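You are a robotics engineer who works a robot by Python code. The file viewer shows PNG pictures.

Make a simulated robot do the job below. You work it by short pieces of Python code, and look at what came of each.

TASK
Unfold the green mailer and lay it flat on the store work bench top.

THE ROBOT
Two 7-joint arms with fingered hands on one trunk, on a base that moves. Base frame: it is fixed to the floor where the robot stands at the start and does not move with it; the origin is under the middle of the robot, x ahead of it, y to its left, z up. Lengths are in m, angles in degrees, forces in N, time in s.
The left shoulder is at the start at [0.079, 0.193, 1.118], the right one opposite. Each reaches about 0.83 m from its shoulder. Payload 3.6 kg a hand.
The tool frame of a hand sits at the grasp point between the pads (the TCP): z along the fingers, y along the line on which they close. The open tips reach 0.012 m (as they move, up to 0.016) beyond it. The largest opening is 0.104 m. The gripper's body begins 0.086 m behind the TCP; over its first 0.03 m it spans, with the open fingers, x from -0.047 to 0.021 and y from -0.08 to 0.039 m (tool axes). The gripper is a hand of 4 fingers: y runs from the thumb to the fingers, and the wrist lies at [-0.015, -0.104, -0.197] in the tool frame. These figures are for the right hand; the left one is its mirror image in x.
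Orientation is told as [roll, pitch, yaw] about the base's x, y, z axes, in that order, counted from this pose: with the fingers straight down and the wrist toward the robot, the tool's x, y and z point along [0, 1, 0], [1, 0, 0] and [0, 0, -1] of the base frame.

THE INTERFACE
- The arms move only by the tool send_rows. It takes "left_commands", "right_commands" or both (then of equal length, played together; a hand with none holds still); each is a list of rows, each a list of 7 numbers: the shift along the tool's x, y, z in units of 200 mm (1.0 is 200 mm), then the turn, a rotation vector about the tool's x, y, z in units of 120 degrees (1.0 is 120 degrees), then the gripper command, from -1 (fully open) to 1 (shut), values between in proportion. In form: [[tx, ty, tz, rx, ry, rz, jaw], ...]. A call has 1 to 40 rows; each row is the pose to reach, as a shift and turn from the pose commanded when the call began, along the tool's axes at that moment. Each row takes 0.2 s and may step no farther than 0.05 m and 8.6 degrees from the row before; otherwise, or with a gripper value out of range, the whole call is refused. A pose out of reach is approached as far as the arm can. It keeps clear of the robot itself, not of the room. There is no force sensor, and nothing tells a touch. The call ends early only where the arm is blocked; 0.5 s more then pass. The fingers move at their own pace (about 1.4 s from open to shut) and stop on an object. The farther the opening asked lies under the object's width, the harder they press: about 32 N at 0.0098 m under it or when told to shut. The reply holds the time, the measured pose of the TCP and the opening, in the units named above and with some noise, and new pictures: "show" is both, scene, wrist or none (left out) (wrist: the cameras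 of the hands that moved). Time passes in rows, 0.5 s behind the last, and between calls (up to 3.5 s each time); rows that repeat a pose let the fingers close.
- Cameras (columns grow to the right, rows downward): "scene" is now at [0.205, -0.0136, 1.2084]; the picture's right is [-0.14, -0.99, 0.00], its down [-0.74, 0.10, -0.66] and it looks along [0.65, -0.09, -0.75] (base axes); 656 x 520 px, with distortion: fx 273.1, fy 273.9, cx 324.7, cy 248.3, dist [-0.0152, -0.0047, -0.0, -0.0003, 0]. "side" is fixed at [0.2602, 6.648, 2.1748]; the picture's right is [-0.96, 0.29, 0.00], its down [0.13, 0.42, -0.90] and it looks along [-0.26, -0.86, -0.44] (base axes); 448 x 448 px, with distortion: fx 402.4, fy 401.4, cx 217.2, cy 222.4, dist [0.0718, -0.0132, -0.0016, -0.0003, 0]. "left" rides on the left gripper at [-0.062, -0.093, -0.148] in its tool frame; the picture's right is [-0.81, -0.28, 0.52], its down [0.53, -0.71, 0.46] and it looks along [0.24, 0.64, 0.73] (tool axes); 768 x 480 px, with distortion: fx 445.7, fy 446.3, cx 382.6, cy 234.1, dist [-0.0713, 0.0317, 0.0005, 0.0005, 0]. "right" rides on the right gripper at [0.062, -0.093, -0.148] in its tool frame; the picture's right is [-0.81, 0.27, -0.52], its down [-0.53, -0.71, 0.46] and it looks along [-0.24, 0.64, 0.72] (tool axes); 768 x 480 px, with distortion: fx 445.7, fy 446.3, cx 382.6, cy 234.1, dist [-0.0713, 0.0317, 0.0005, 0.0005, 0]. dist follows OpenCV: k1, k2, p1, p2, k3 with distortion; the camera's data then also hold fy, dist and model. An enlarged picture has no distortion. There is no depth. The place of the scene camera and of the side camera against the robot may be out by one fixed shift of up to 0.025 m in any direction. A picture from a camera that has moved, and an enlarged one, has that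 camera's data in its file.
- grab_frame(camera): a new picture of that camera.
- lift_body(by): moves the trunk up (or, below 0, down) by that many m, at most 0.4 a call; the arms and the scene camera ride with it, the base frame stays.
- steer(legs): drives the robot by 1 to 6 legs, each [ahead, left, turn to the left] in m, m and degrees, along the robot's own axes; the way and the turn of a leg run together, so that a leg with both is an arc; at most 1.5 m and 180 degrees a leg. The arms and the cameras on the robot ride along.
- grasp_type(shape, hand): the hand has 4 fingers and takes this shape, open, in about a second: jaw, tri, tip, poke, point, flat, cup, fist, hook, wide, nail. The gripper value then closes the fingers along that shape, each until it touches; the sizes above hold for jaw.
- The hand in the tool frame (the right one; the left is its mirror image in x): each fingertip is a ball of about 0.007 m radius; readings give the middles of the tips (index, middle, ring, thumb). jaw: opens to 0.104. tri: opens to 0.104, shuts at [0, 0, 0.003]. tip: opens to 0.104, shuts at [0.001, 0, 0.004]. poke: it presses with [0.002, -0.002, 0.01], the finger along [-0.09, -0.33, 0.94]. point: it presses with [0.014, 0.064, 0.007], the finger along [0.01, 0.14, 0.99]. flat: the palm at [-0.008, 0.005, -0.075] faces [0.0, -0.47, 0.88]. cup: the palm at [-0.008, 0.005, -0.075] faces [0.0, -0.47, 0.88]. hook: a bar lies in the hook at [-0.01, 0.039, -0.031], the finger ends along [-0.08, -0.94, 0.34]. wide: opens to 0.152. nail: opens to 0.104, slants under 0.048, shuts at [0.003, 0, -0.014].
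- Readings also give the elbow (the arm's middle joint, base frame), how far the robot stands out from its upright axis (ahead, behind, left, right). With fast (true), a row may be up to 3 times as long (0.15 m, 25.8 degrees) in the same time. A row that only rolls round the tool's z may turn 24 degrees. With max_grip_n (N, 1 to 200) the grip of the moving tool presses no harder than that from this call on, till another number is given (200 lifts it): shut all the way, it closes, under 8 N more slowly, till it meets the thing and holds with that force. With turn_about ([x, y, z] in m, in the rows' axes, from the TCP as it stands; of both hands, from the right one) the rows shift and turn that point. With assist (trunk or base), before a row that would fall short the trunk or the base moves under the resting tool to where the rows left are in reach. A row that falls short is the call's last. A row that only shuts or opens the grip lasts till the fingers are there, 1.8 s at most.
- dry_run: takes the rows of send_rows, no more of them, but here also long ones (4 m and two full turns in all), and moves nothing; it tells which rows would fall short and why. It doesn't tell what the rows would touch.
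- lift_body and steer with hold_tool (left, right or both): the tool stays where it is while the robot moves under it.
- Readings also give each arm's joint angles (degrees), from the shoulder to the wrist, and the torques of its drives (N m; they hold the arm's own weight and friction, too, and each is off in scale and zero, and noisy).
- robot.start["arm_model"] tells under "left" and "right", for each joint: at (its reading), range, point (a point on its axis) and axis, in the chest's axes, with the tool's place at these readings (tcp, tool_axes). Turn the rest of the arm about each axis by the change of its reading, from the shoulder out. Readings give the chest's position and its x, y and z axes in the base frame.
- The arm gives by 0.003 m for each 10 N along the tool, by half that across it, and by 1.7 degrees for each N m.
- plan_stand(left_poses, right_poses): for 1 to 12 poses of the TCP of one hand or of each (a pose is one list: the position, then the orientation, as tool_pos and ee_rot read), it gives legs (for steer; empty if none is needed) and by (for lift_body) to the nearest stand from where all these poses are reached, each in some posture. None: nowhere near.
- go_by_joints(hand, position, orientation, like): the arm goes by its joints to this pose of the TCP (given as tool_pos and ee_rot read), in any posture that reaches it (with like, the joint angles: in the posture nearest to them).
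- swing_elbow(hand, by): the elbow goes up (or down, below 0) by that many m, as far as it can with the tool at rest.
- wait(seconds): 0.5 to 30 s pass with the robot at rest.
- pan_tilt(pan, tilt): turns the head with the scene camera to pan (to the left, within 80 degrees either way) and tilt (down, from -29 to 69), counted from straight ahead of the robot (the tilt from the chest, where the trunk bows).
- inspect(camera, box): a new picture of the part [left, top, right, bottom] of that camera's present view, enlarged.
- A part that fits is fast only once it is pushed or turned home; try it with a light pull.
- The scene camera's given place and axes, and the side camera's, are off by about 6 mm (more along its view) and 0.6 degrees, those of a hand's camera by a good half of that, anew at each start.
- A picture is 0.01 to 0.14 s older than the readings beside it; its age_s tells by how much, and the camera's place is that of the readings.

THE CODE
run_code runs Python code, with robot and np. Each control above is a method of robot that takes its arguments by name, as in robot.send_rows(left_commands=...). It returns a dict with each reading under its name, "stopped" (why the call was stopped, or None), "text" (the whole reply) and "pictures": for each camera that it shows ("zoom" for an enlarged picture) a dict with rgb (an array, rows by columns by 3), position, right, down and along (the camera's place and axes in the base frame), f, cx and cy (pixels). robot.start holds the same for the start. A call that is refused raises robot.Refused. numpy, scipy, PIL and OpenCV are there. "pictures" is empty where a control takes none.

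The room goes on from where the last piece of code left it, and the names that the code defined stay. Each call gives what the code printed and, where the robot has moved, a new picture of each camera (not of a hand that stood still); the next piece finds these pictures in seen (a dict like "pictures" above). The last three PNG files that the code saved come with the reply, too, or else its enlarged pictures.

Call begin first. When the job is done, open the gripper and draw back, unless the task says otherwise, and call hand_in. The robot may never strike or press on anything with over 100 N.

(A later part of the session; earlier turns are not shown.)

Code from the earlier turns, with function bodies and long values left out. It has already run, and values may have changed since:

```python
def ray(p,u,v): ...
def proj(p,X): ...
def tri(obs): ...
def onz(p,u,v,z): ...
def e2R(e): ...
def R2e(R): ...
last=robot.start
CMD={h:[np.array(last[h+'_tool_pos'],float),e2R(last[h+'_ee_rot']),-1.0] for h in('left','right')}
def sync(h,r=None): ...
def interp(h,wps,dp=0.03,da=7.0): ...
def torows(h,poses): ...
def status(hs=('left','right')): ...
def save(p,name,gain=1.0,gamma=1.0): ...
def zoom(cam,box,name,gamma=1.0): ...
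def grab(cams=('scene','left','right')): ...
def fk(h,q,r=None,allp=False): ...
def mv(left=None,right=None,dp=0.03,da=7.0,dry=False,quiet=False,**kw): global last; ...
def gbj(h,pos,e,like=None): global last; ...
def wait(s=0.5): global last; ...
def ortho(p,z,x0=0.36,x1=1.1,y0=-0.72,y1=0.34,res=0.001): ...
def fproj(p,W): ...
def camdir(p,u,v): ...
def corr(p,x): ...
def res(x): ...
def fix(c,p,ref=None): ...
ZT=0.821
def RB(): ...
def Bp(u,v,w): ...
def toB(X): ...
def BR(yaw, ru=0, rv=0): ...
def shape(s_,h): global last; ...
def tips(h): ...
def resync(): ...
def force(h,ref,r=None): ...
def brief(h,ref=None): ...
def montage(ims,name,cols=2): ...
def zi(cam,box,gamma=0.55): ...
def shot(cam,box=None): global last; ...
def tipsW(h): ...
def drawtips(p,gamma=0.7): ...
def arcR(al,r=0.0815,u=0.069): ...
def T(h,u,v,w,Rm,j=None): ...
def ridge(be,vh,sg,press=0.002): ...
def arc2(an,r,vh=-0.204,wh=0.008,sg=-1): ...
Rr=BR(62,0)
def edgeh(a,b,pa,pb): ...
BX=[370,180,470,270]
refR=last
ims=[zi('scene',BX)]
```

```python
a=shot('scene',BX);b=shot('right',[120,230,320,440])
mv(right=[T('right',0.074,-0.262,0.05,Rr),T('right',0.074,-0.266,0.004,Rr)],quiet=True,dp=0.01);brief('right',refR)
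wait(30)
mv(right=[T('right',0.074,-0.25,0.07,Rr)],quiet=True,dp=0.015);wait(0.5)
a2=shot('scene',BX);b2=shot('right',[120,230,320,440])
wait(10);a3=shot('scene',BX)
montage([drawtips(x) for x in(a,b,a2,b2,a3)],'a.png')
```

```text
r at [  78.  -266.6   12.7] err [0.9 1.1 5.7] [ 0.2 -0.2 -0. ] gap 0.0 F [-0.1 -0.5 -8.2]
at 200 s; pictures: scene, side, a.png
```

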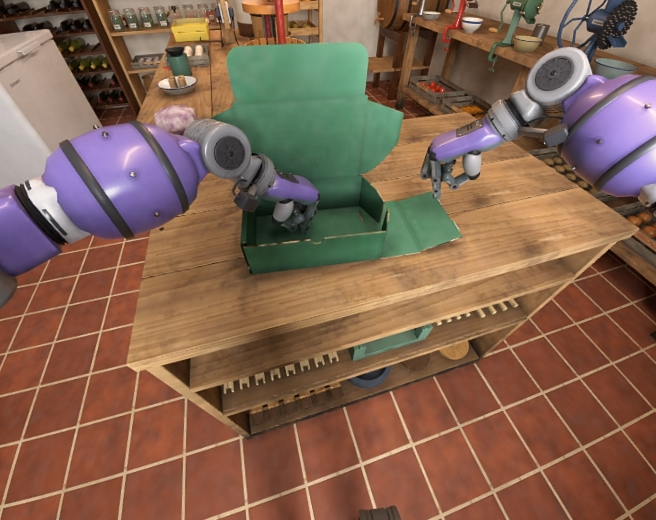

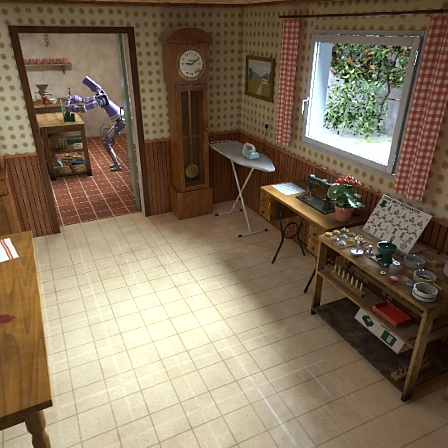

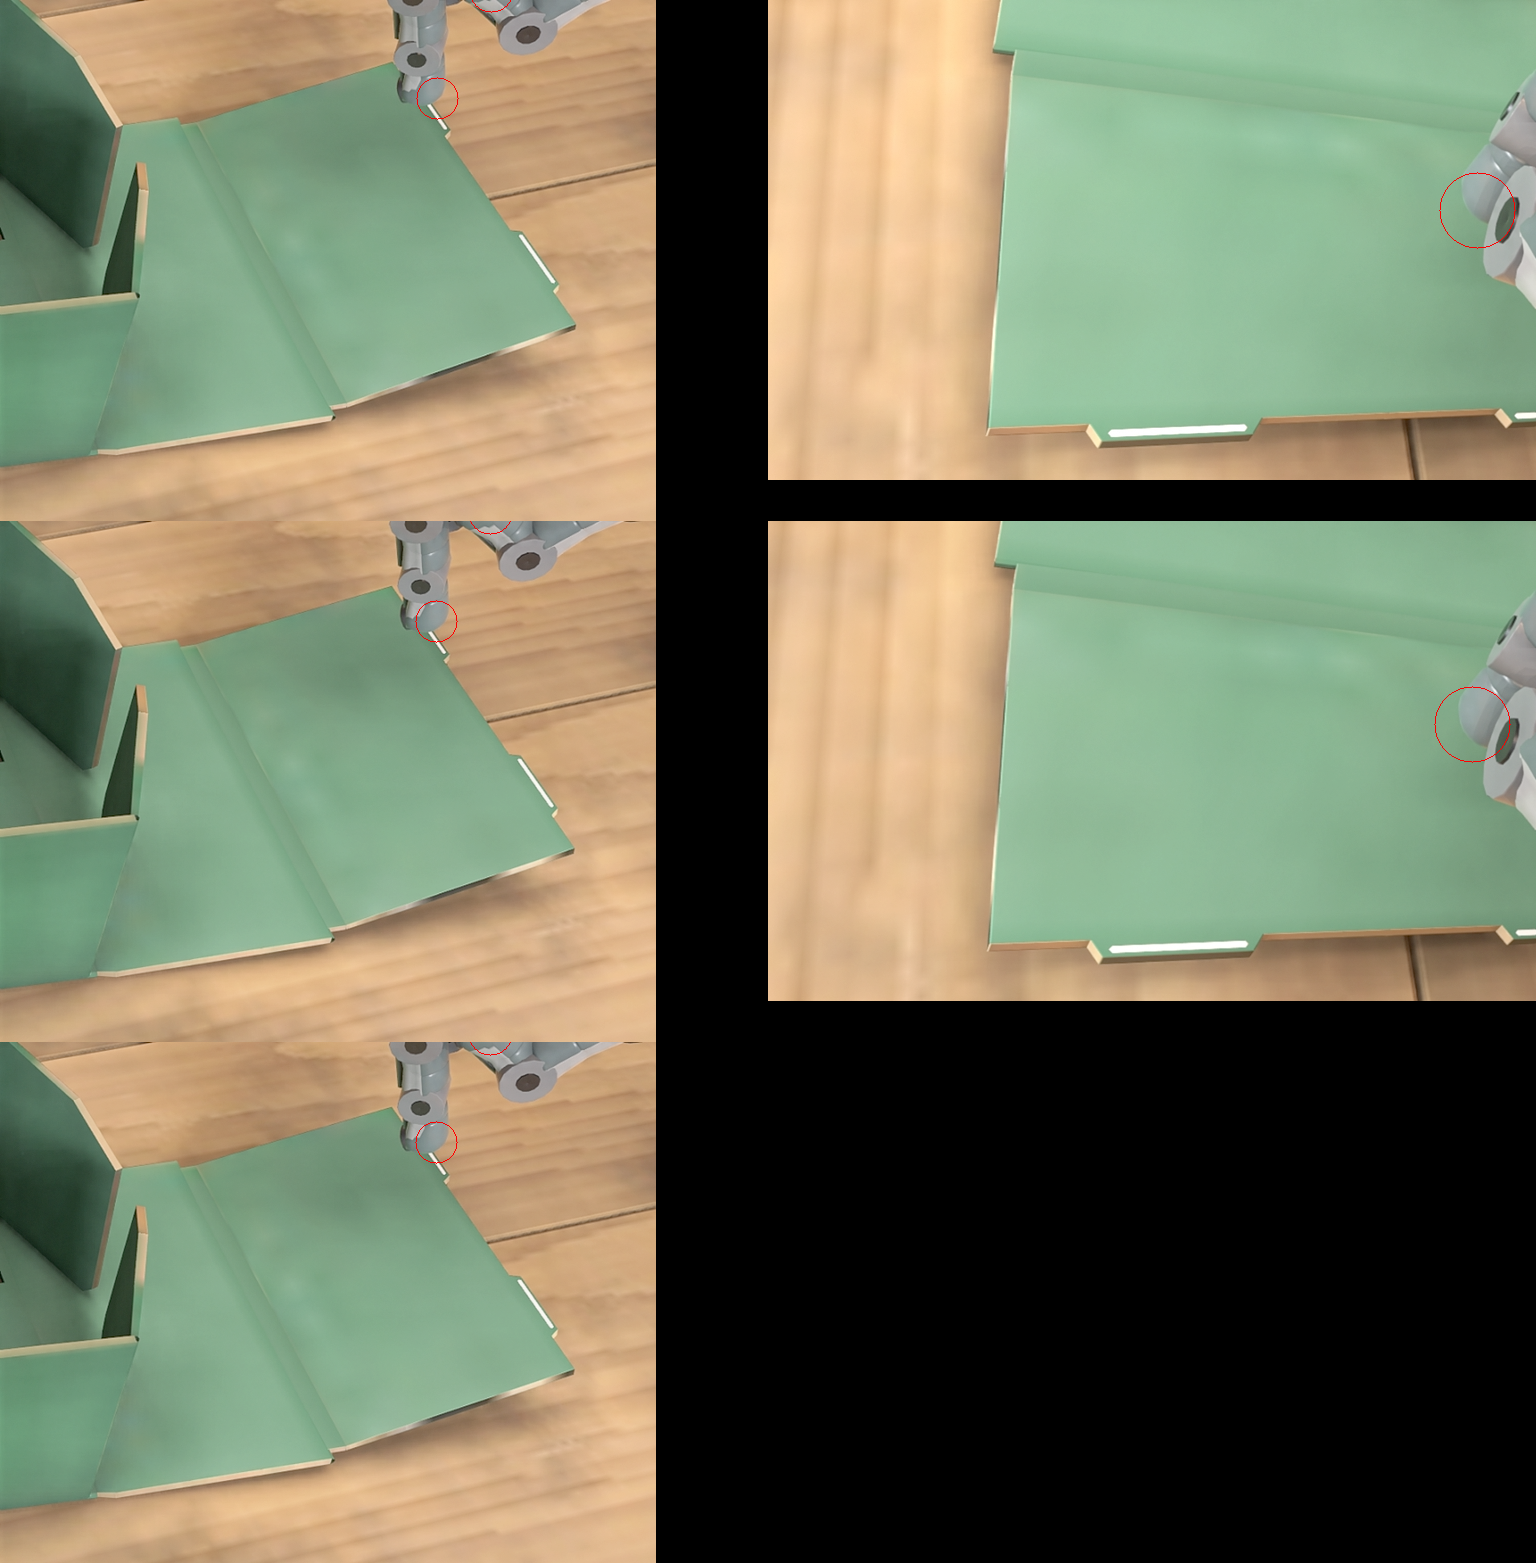

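```python
print(edgeh(a,b,(575,324),(222,429)),edgeh(a,b,(332,413),(226,49)),edgeh(a,b,(345,403),(246,75)))
print(toB(onz(a,97,450,ZT+0.003)))
status()
```

```text
(array([   0.2, -277.4,   29.7]), [0.0007, 0.0007]) (array([  -4.1, -199. ,    7.2]), [0.0011, 0.0011]) (array([  -0.2, -204.8,    7.1]), [0.0005, 0.0005])
[-0.0006 -0.1207  0.003 ]
left pos [0.5853, -0.0121, 0.8345] rot [0.1, -0.6, -66.5] gap 0.0001 err mm [ 2.1 -2.5  7.5] deg [-0.5 -0.3  0.1] 
   q [105.6, 26.4, -81.3, 80.8, 85.5, -52.7, -16.5] tq [11.01, 0.09, 2.6, 0.39, -0.43, -0.73, -0.16] elbow [0.3621, 0.306, 1.0428]
right pos [0.5865, -0.2777, 0.8943] rot [0.0, 0.1, 64.8] gap 0.0 err mm [-3.2 -0.6  0.3] deg [-0.1  0.  -0.1] 
   q [93.6, 50.7, -47.3, 73.9, 95.4, -79.7, -50.1] tq [16.98, 6.29, 7.59, 1.22, 0.54, 0.18, 0.05] elbow [0.2744, -0.4222, 1.0336]
at 200 s; pictures: none, as the robot has not moved
```

```python
mv(right=[(Bp(0.07,-0.235,0.09),BR(78))],quiet=True)
shape('jaw','right')
mv(right=[(None,None,-0.17)]*3+[(Bp(0.066,-0.233,0.035),None)],quiet=True,dp=0.015);refR=wait(0.5);print(tips('right'))
mv(right=[(Bp(0.066,-0.233,0.014),None),(Bp(0.066,-0.233,0.006),None)],quiet=True,dp=0.006);brief('right',refR);print(tips('right'))
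ims=[zi('scene',BX),zi('right',[60,180,460,430])]
mv(right=[(Bp(0.066,-0.233,0.08),None)],quiet=True,dp=0.015);wait(0.5)
a=shot('scene',BX);b=shot('right')
montage(ims+[drawtips(x) for x in(a,b)],'a.png')
```

```text
right jaw [[0.0058, 0.0552, 0.0039], [-0.0113, 0.0544, 0.004], [-0.0266, 0.0506, 0.0019], [0.0003, -0.0564, 0.0023]]
[[ 0.0687 -0.1945  0.0294]
 [ 0.0849 -0.1968  0.0301]
 [ 0.1    -0.2009  0.0346]
 [ 0.058  -0.2697  0.0307]]
r at [  63.6 -233.1   13.9] err [-2.4 -0.1  7.9] [ 0.2 -0.2 -0.1] gap 0.0615 F [  2.1   2.5 -16.5]
[[ 0.0657 -0.1953  0.0098]
 [ 0.0816 -0.1992  0.0101]
 [ 0.0977 -0.2016  0.0149]
 [ 0.055  -0.2716  0.011 ]]
at 209 s; pictures: scene, right, side, a.png
```

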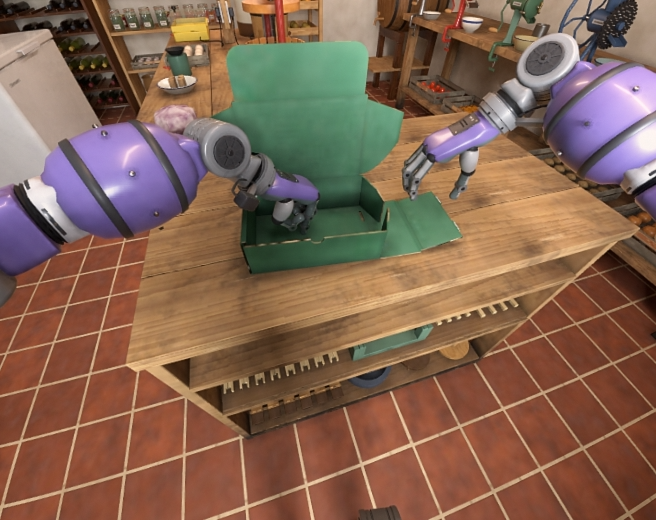

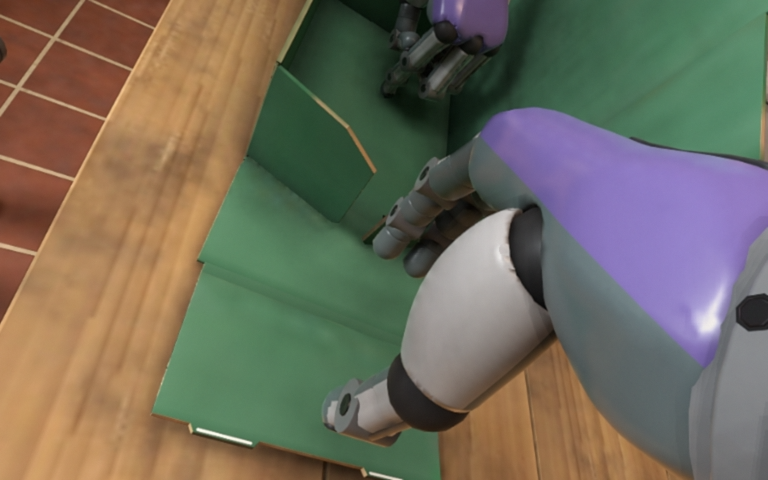

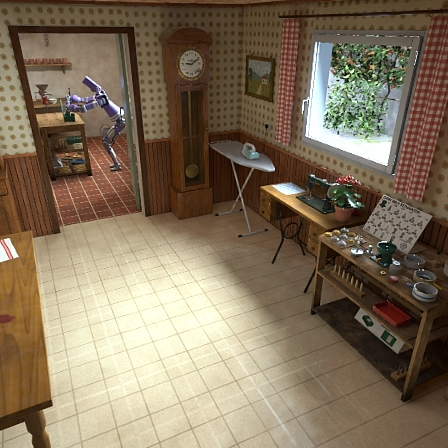

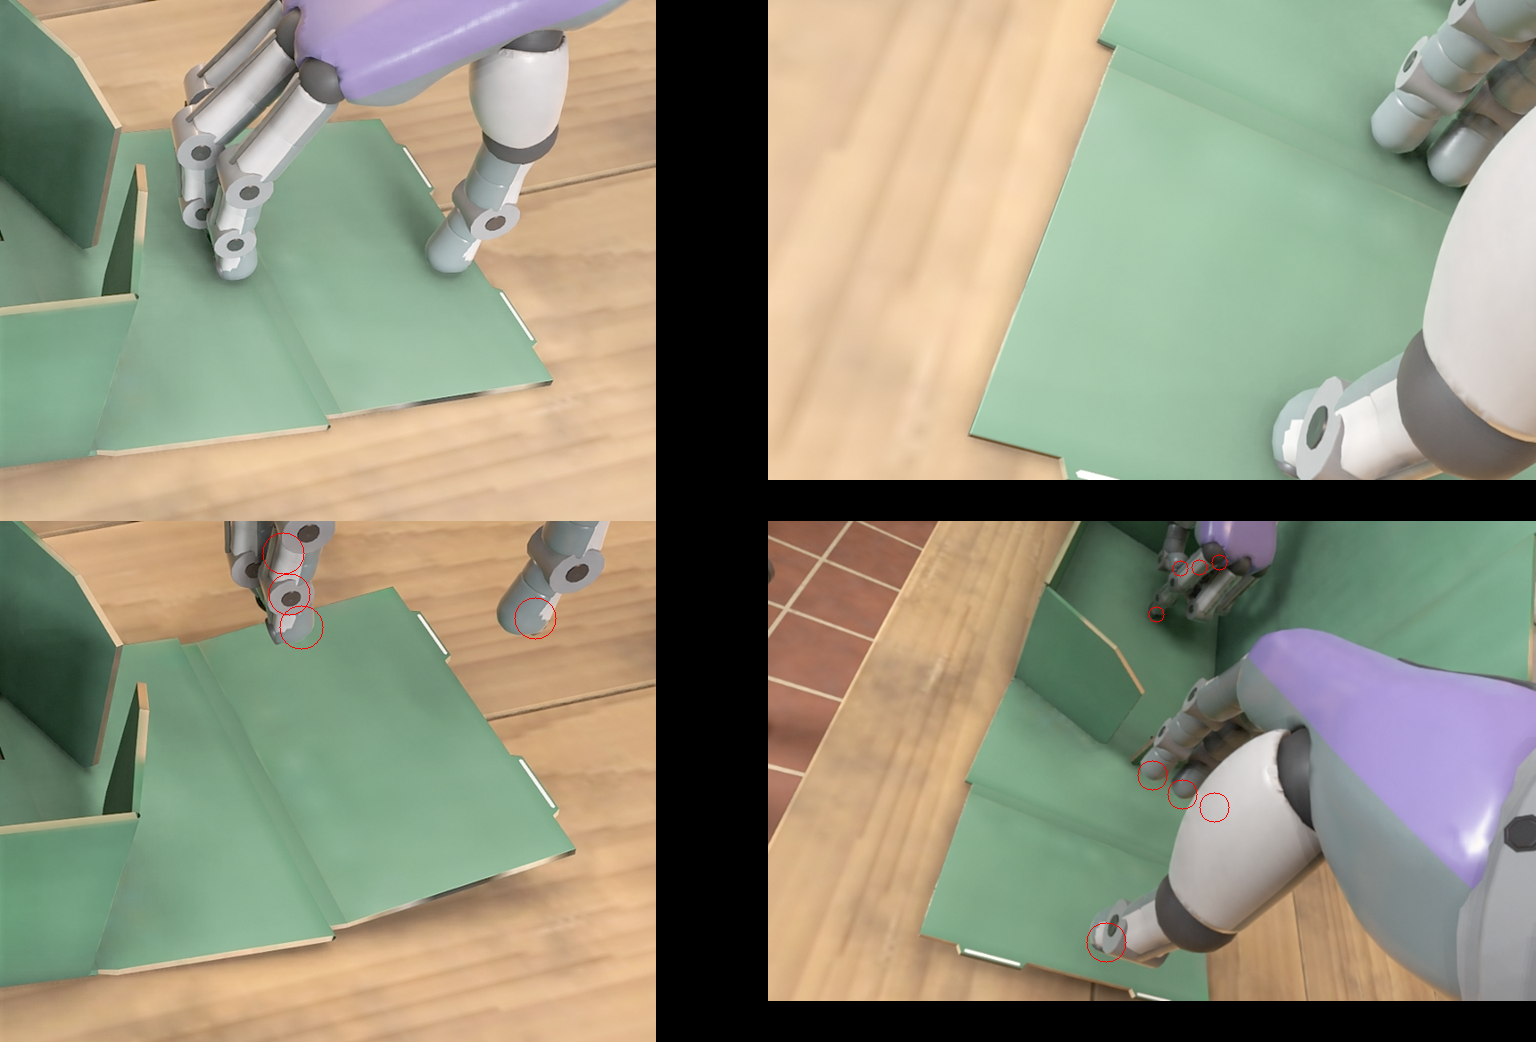

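```python
mv(left=[(Bp(0.084,0.014,0.03),None),(Bp(0.07,0.02,0.15),None),(Bp(0.02,0.10,0.18),BR(-55))],right=[(Bp(0.03,-0.22,0.18),BR(55))],dp=0.02,quiet=True)
def steer(legs,**kw):
    global last
    last=robot.steer(legs=legs,**kw);print(last['stopped'],last['robot x, y, heading'],last['stands out']);resync()
mv(left=[(Bp(-0.08,0.06,0.18),BR(-35))],right=[(Bp(-0.08,-0.24,0.18),BR(35))],quiet=True)
steer([[0.09,0.07,3]])
status()
```

```text
None [0.0876, 0.0723, 3.2] [0.506, 0.273, 0.447, 0.57]
left pos [0.5053, 0.1238, 0.9997] rot [0.2, -0.3, -28.8] gap 0.0001 err mm [0. 0. 0.] deg [0. 0. 0.] 
   q [126.6, 41.8, -77.0, 134.6, 71.2, -81.2, 62.3] tq [12.54, -1.08, 6.45, -1.24, -0.56, 0.38, 0.0] elbow [0.3941, 0.4703, 1.1456]
right pos [0.537, -0.1746, 0.9986] rot [-0.3, 0.2, 41.2] gap 0.0629 err mm [0. 0. 0.] deg [0. 0. 0.] 
   q [88.2, 85.2, -38.7, 124.7, 97.1, -69.4, 1.4] tq [8.31, 8.62, 7.85, -1.19, 0.13, 0.36, 0.07] elbow [0.2445, -0.4193, 1.1126]
at 216 s; pictures: scene, right, left, side
```

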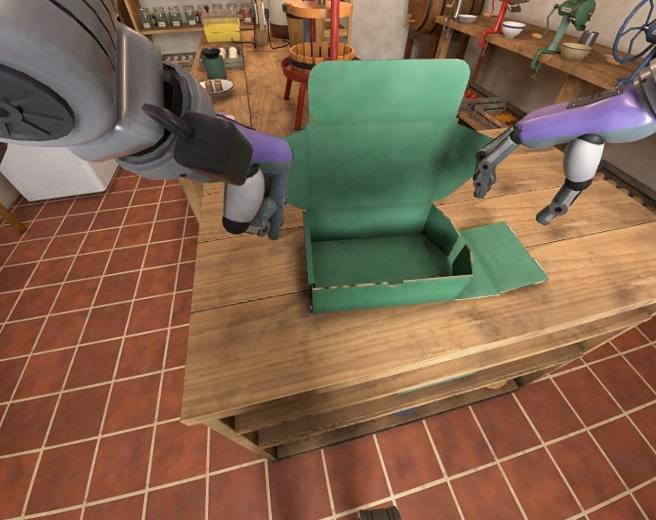

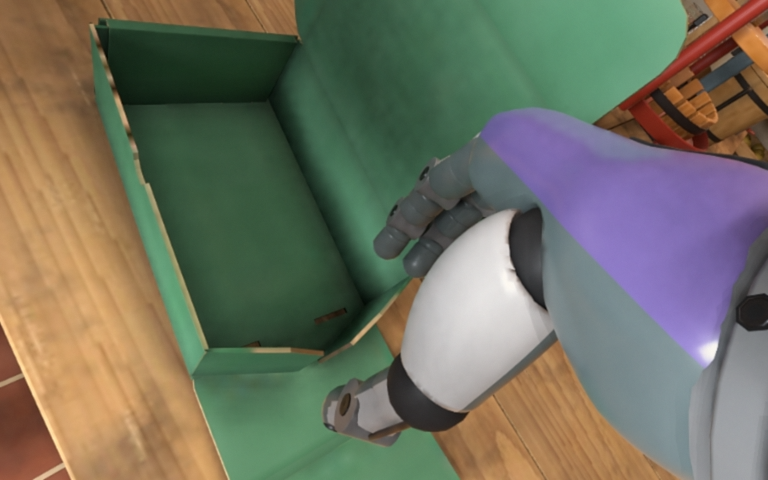

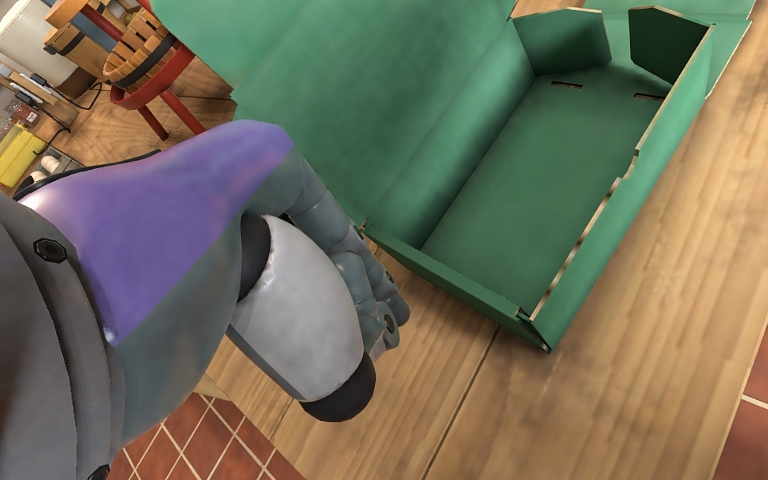

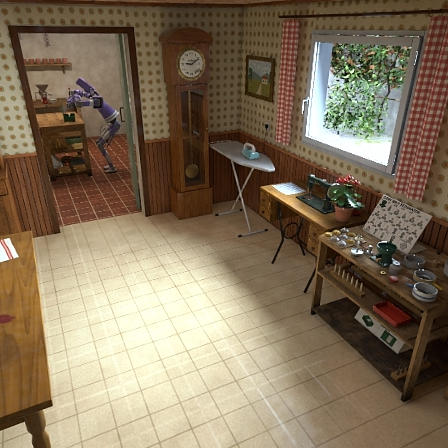

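```python
mv(left=[(Bp(0.04,0.15,0.15),BR(-70))],right=[(Bp(0.04,-0.07,0.16),BR(65))],quiet=True)
shape('poke','right');shape('jaw','left')
mv(left=[(None,None,0.3)]*2,right=[(None,None,-1)]*2,quiet=True);wait(0.6);brief('left');brief('right')
a=shot('scene',[260,180,400,330]);b=shot('left');c=shot('right')
montage([drawtips(x) for x in(a,b,c)],'a.png')
```

```text
right poke [[0.0016, 0.0014, 0.004], [-0.0087, -0.003, -0.0441], [-0.0254, -0.007, -0.0522], [0.0123, -0.0007, -0.0374]]
left jaw [[-0.0047, 0.0532, 0.0039], [0.0108, 0.0566, 0.0046], [0.0271, 0.0486, 0.0017], [0.0005, -0.0555, 0.0027]]
l at [ 41.3 148.7 151.5] err [ 1.3 -1.3  1.5] [-0.2 -0.4 -0.1] gap 0.0355 
r at [ 38.5 -71.2 158.4] err [-1.5 -1.2 -1.6] [ 0.1 -0.2 -0. ] gap 0.0
at 223 s; pictures: scene, right, left, side, a.png
```

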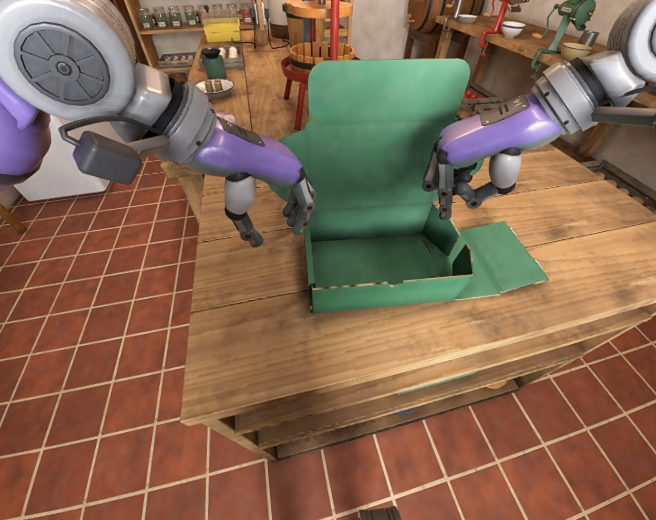

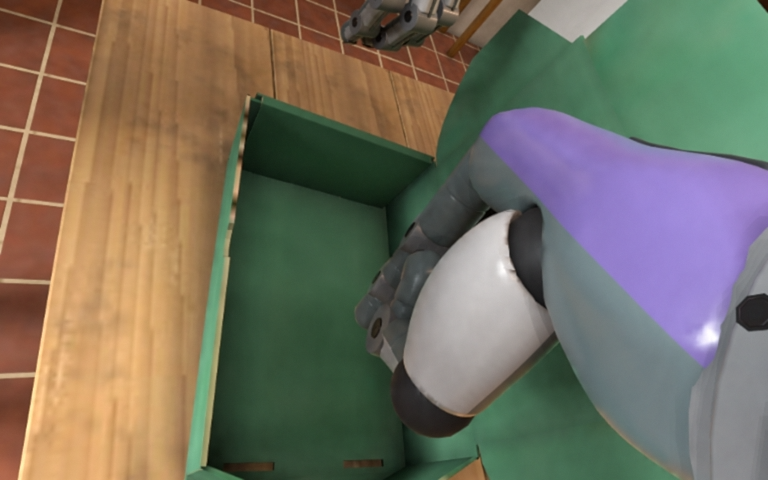

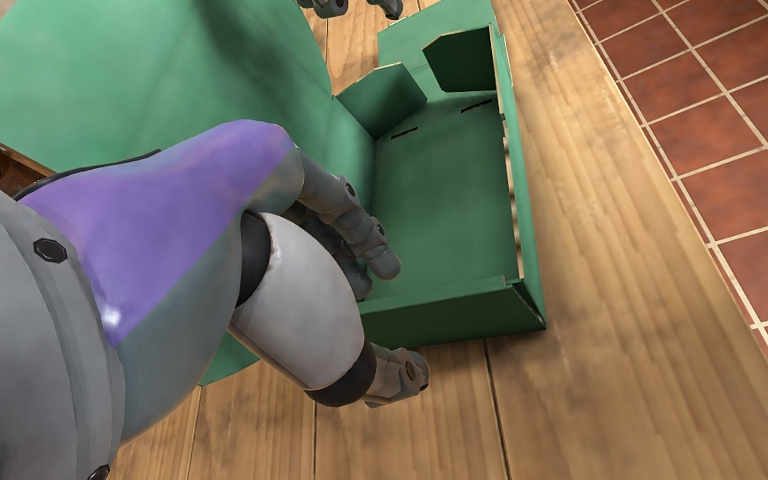

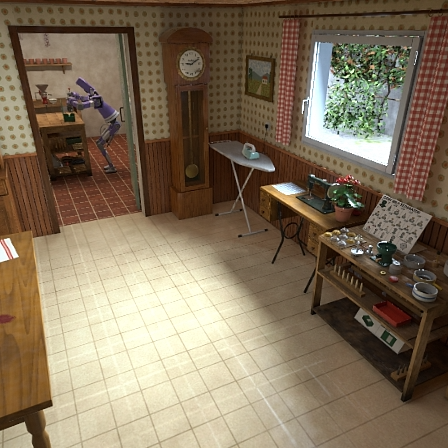

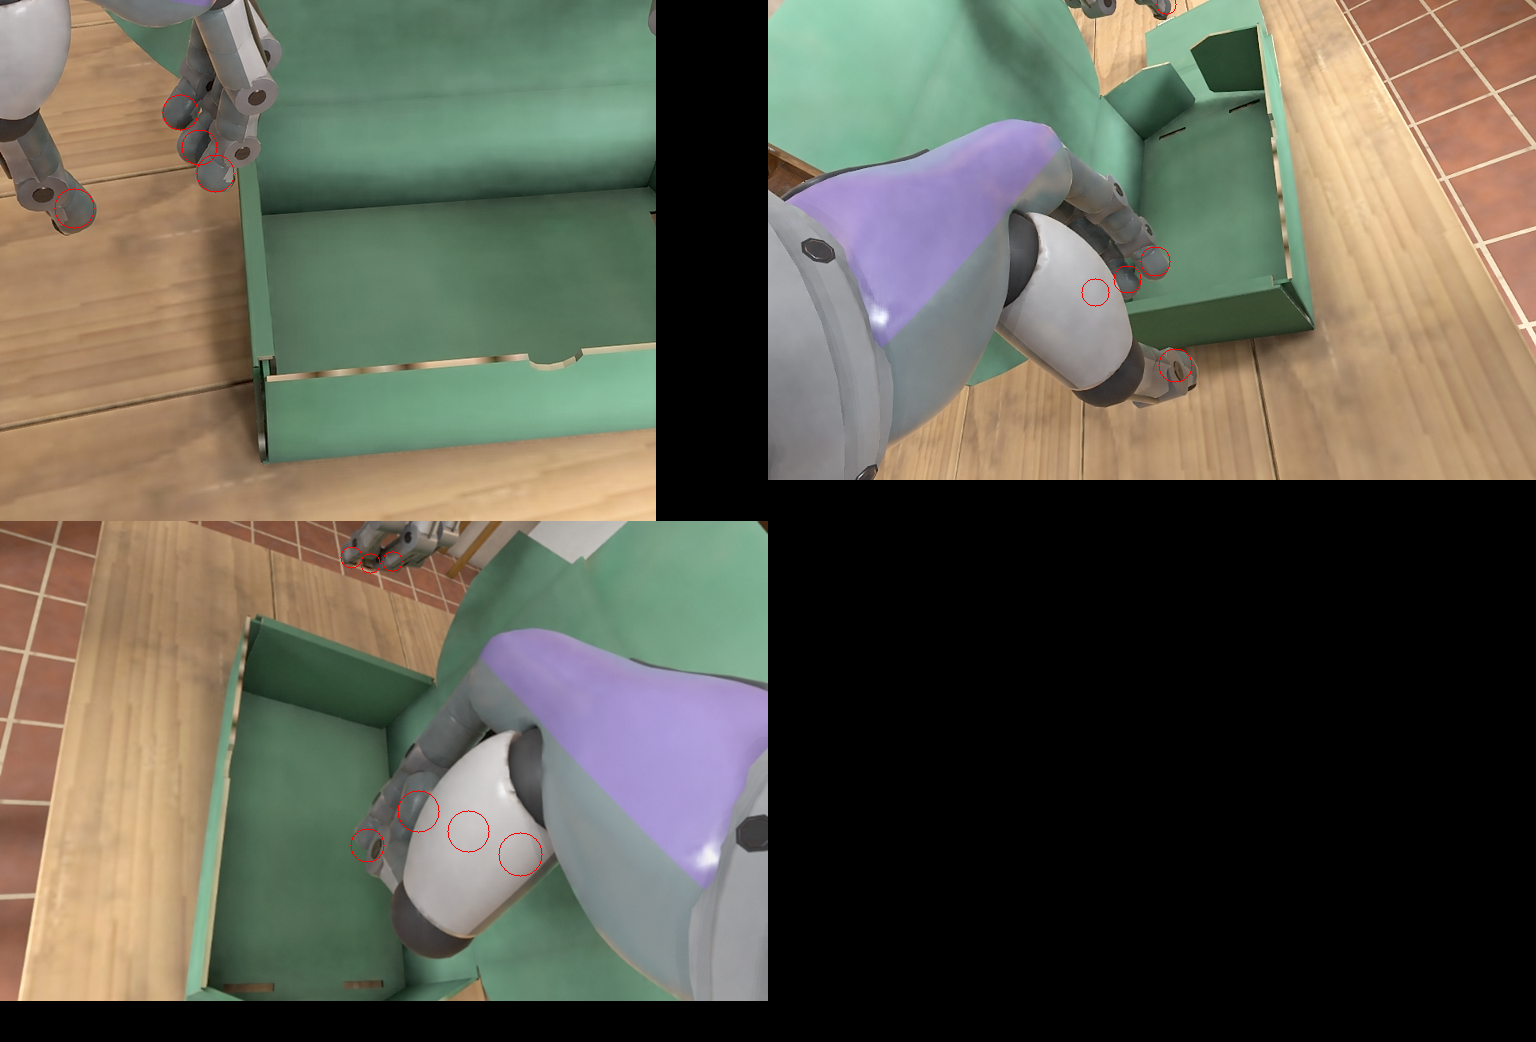

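```python
for n,o in dict(stripInF=[(a,274,356),(b,503,276),(c,263,98)],outerTopF=[(a,252,367),(b,512,286)],botF=[(a,262,461),(b,546,329)],floorB=[(a,263,214),(c,386,207)]).items():
    X,e=tri(o);print(n,np.round(toB(X)*1000,1),e)
for p_,uv in((a,(252,367)),(a,(238,185)),(a,(274,356)),(a,(257,185)),(b,(512,286)),(b,(362,314))): print(np.round(toB(onz(p_,*uv,ZT+0.080))*1000,1))
Rh=BR(78)
mv(right=[T('right',0.076,0.0,0.14,Rh),T('right',0.076,0.0,0.03,Rh)],quiet=True,dp=0.02);refR=wait(0.6)
mv(right=[T('right',0.076,0.0,0.012,Rh),T('right',0.076,0.0,0.004,Rh)],quiet=True,dp=0.006);brief('right',refR);status(['right'])
```

```text
stripInF [  8.6 109.7  83.5] [0.0027, 0.0018, 0.0015]
outerTopF [  6.6 116.1  78.5] [0.0002, 0.0002]
botF [  9.  114.7  -1.5] [0.0002, 0.0002]
floorB [151.5  99.3  12.5] [0.0013, 0.0013]
[  5.3 116.3  80. ]
[105.7 113.1  80. ]
[  9.4 107.2  80. ]
[104.6 104.5  80. ]
[  6.4 116.6  80. ]
[105.4 114.5  80. ]
r at [78.4 -0.3 11.3] err [-1.   0.5  4.3] [ 0.5 -0.  -0.1] gap 0.0 F [  0.2   1.4 -12.7]
right pos [0.5783, -0.026, 0.8323] rot [0.1, -0.5, 80.8] gap 0.0 err mm [-1.1  0.4  4.3] deg [ 0.5  0.  -0.1] 
   q [80.2, 49.8, -51.4, 105.8, 87.2, -69.3, -34.5] tq [8.96, 7.16, 3.74, 0.0, -0.3, -0.5, -0.08] elbow [0.3671, -0.3249, 0.9886]
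at 228 s; pictures: scene, right, side
```

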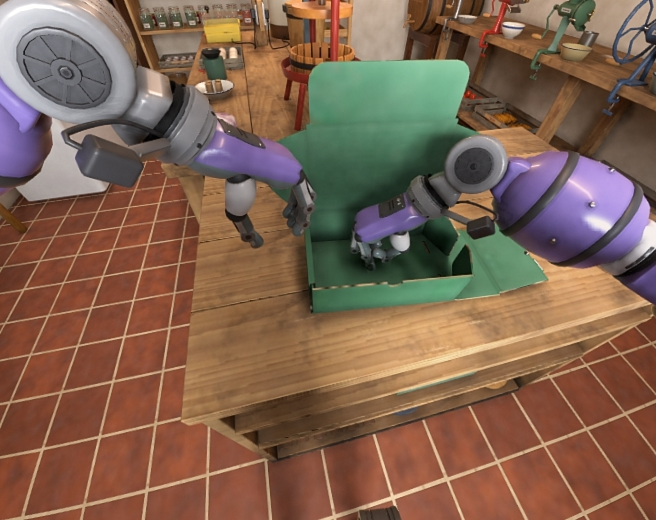

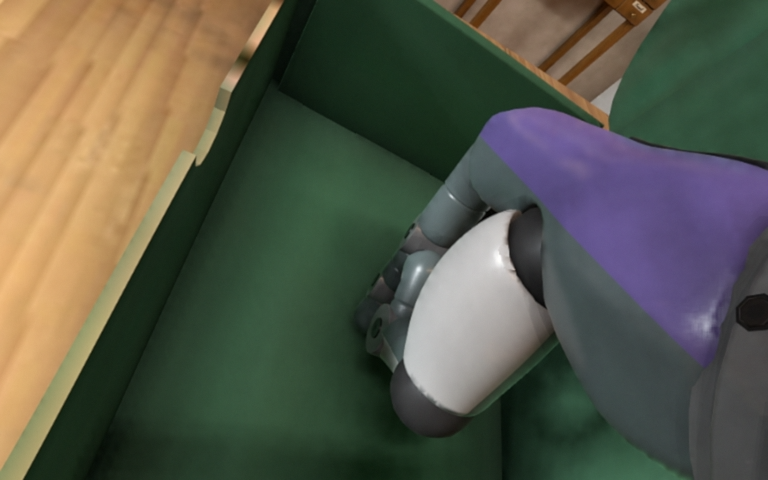

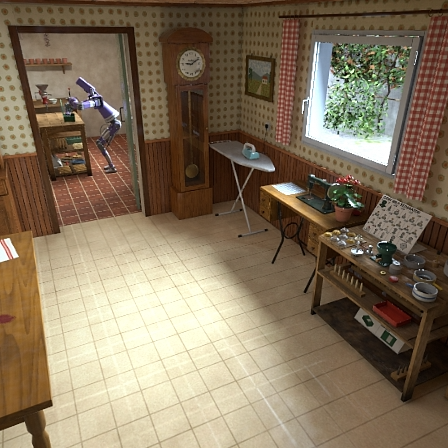

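```python
BOX=dict(o=Bp(0.003,-0.002,0),a=1.3)
pr=toB(CMD['right'][0]);print(pr)
ok=mv(left=[(Bp(0.066,0.112,0.11),BR(-90,8)),(Bp(0.066,0.112,0.073),None),(None,BR(-90,-34)),(Bp(0.066,0.15,0.08),BR(-90,-50))],dry=True)
if ok:
    mv(left=[(Bp(0.066,0.112,0.11),BR(-90,8))],quiet=True);wait(0.4);brief('left')
    mv(left=[(Bp(0.066,0.112,0.073),None)],dp=0.012,quiet=True)
    refL=wait(0.6);brief('left');print(tips('left'));status(['left'])
    ims=[zi('scene',[270,190,370,320]),zi('right',[260,0,560,200],0.45)];montage(ims,'a.png')
```

```text
[0.0764 0.0034 0.007 ]
every row is in reach
left fingertips at the last pose, as now bent (base frame): [[0.56, 0.1, 0.918], [0.577, 0.1, 0.918], [0.593, 0.104, 0.921], [0.565, 0.134, 0.88]]
Traceback (most recent call last):
  File "code49", line 6, in <module>
    mv(left=[(Bp(0.066,0.112,0.11),BR(-90,8))],quiet=True);wait(0.4);brief('left')
                                                           ~~~~^^^^^
  File "code10", line 4, in wait
    last=robot.wait(seconds=s);return last
Refused: 0.4 is not a number from 0.5 to 30
at 229 s; pictures: scene, left, side
```

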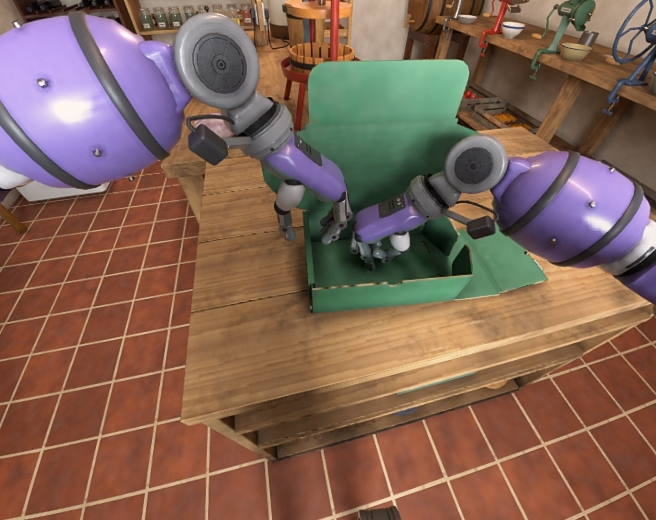

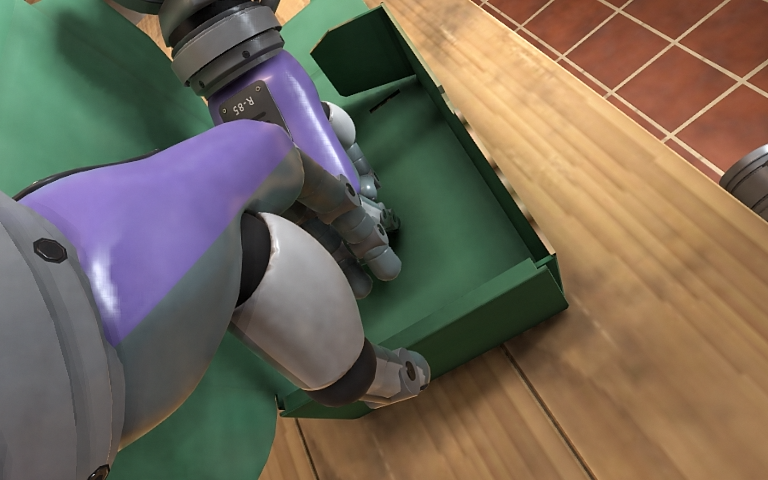

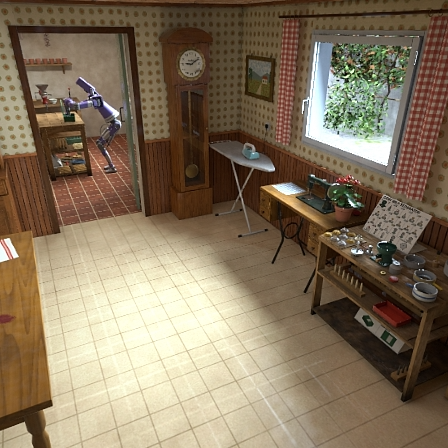

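```python
refL=wait(0.5);brief('left')
mv(left=[(Bp(0.066,0.112,0.073),None)],dp=0.012,quiet=True)
wait(0.6);brief('left',refL);refL=last;print(tips('left'));status(['left'])
ims=[zi('scene',[270,190,370,320]),zi('right',[260,0,560,200],0.45)];montage(ims,'a.png')
```

```text
l at [ 65.3 110.7 110.8] err [-0.7 -1.3  0.8] [-0.1  0.1  0.2] gap 0.0355 
l at [ 64.8 112.7  73.2] err [-1.2  0.7  0.2] [-0.1  0.1  0.2] gap 0.0355 F [-0.3  0.1 -0.1]
[[0.0591 0.0885 0.0665]
 [0.0758 0.0881 0.065 ]
 [0.0917 0.0878 0.0699]
 [0.0652 0.1388 0.0741]]
left pos [0.5653, 0.0826, 0.8942] rot [-0.1, 7.9, -88.5] gap 0.0355 err mm [-1.2  0.7  0.2] deg [-0.1  0.1  0.2] 
   q [112.5, 28.4, -80.6, 98.4, 94.4, -69.4, -24.1] tq [16.51, -1.1, 7.47, 0.9, 0.24, 0.54, -0.02] elbow [0.4381, 0.4086, 1.0776]
at 231 s; pictures: scene, left, side, a.png
```

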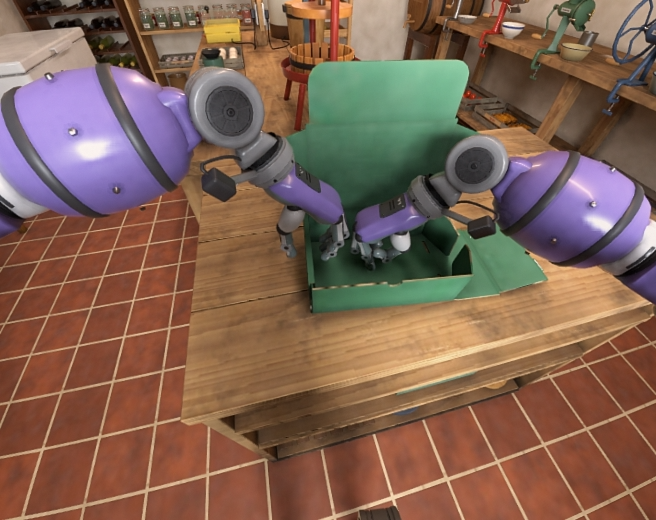

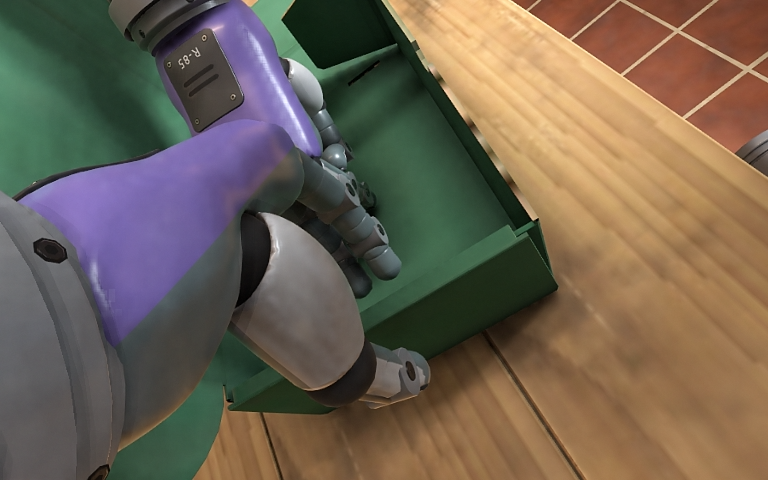

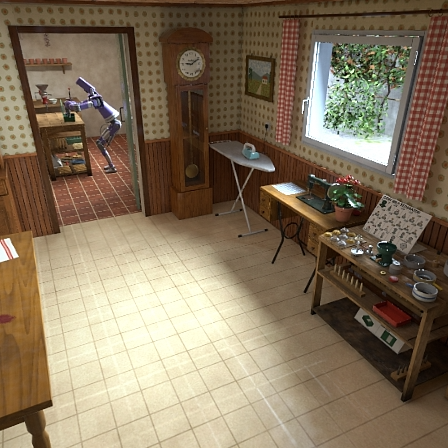

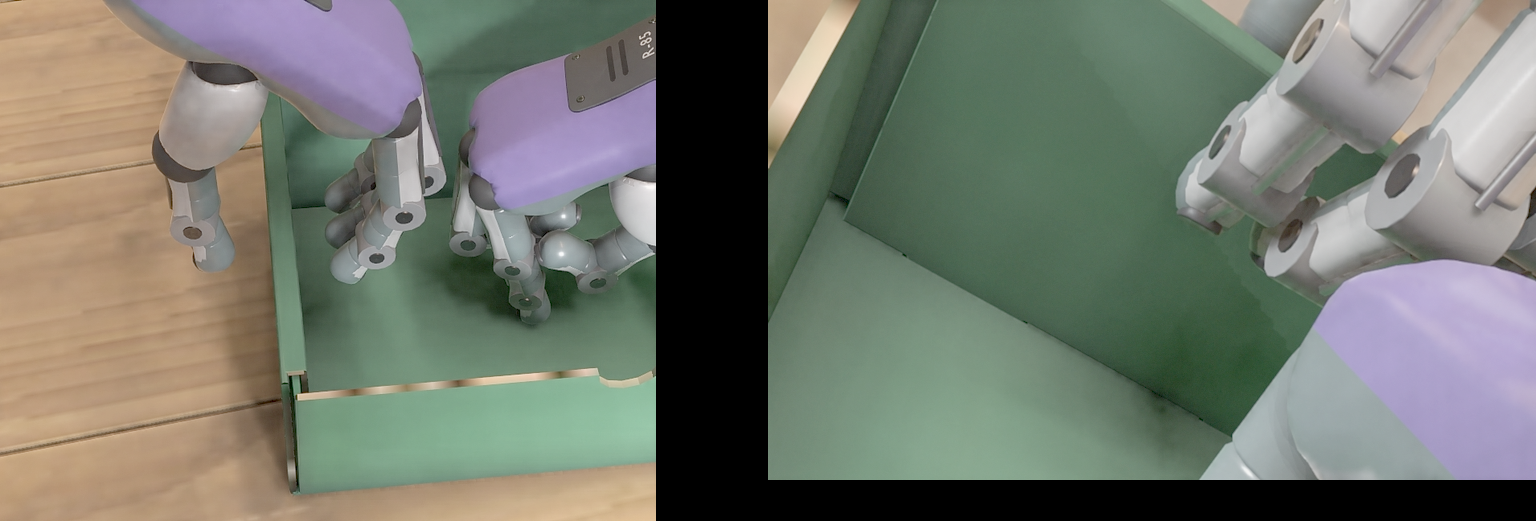

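```python
mv(left=[(Bp(0.066,0.1095,0.073),None)],quiet=True)
mv(left=[(None,None,1.0)]*3,quiet=True,max_grip_n=28);brief('left',refL);print(np.round(tips('left')*1000,1).tolist())
mv(right=[(Bp(pr[0],pr[1],0.002),None)],quiet=True);brief('right',refR)
ims=[]
for ps in(0,10,18,26,34):
    mv(left=[(Bp(0.066,0.1095+0.003*(ps+8)/42,0.073+0.006*np.radians(ps+8)),BR(-90,-ps))],quiet=True,da=3);brief('left',refL);print(np.round(tips('left')*1000,1).tolist())
    if ps in(10,34): ims+=[zi('scene',[280,220,360,320]),zi('right',[260,50,480,190],0.45)]
brief('right',refR)
montage(ims,'a.png')
```

```text
l at [ 64.8 109.6  74.2] err [-1.2  0.1  1.2] [-0.1 -0.1 -0. ] gap 0.0052 F [-0.4  1.7  1.1]
[[59.0, 104.2, 70.3], [76.0, 104.1, 69.7], [92.7, 103.7, 72.2], [64.8, 122.8, 73.7]]
r at [76.9  5.8 13. ] err [ 0.5  2.4 11. ] [ 0.8 -0.4 -0. ] gap 0.0 F [  1.2   0.1 -22.6]
l at [ 64.8 110.9  74.1] err [-1.2  0.8  0.3] [ 0.4 -0.  -0.1] gap 0.0038 F [1.  0.7 0.1]
[[60.1, 104.8, 71.2], [74.7, 103.7, 69.5], [93.0, 104.0, 73.4], [65.1, 122.6, 72.0]]
l at [ 65.3 110.7  76. ] err [-0.7 -0.1  1.1] [ 0.3  0.1 -0.4] gap 0.0038 F [ 1.7 -3.   4.2]
[[59.0, 103.8, 73.0], [75.2, 102.8, 72.8], [92.0, 103.7, 76.5], [65.6, 121.9, 71.9]]
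l at [ 65.6 111.6  75.6] err [-0.4  0.2 -0.1] [ 0.4 -0.1 -0.2] gap 0.0034 F [-0.2 -7.3  4.6]
[[59.2, 104.4, 73.6], [74.8, 103.6, 74.0], [93.0, 103.7, 77.5], [65.8, 122.1, 70.0]]
l at [ 66.3 112.9  76.5] err [ 0.3  0.9 -0.1] [ 0.8 -0.1 -0.3] gap 0.0042 F [ 0.3 -6.2  6.4]
[[59.9, 105.5, 75.5], [75.5, 104.7, 76.0], [95.3, 104.3, 78.0], [66.5, 122.5, 69.5]]
l at [ 66.5 112.5  78.2] err [ 0.5 -0.   0.8] [ 0.8 -0.2 -0.2] gap 0.0041 F [-0.3 -7.7  5.2]
[[59.8, 105.3, 78.7], [75.7, 104.4, 78.9], [95.2, 105.1, 80.7], [66.1, 122.8, 69.7]]
r at [76.1  1.2 11.9] err [-0.2 -2.2  9.9] [ 0.3 -0.2 -0.1] gap 0.0 F [  3.5  11.6 -26. ]
at 241 s; pictures: scene, left, side, a.png
```

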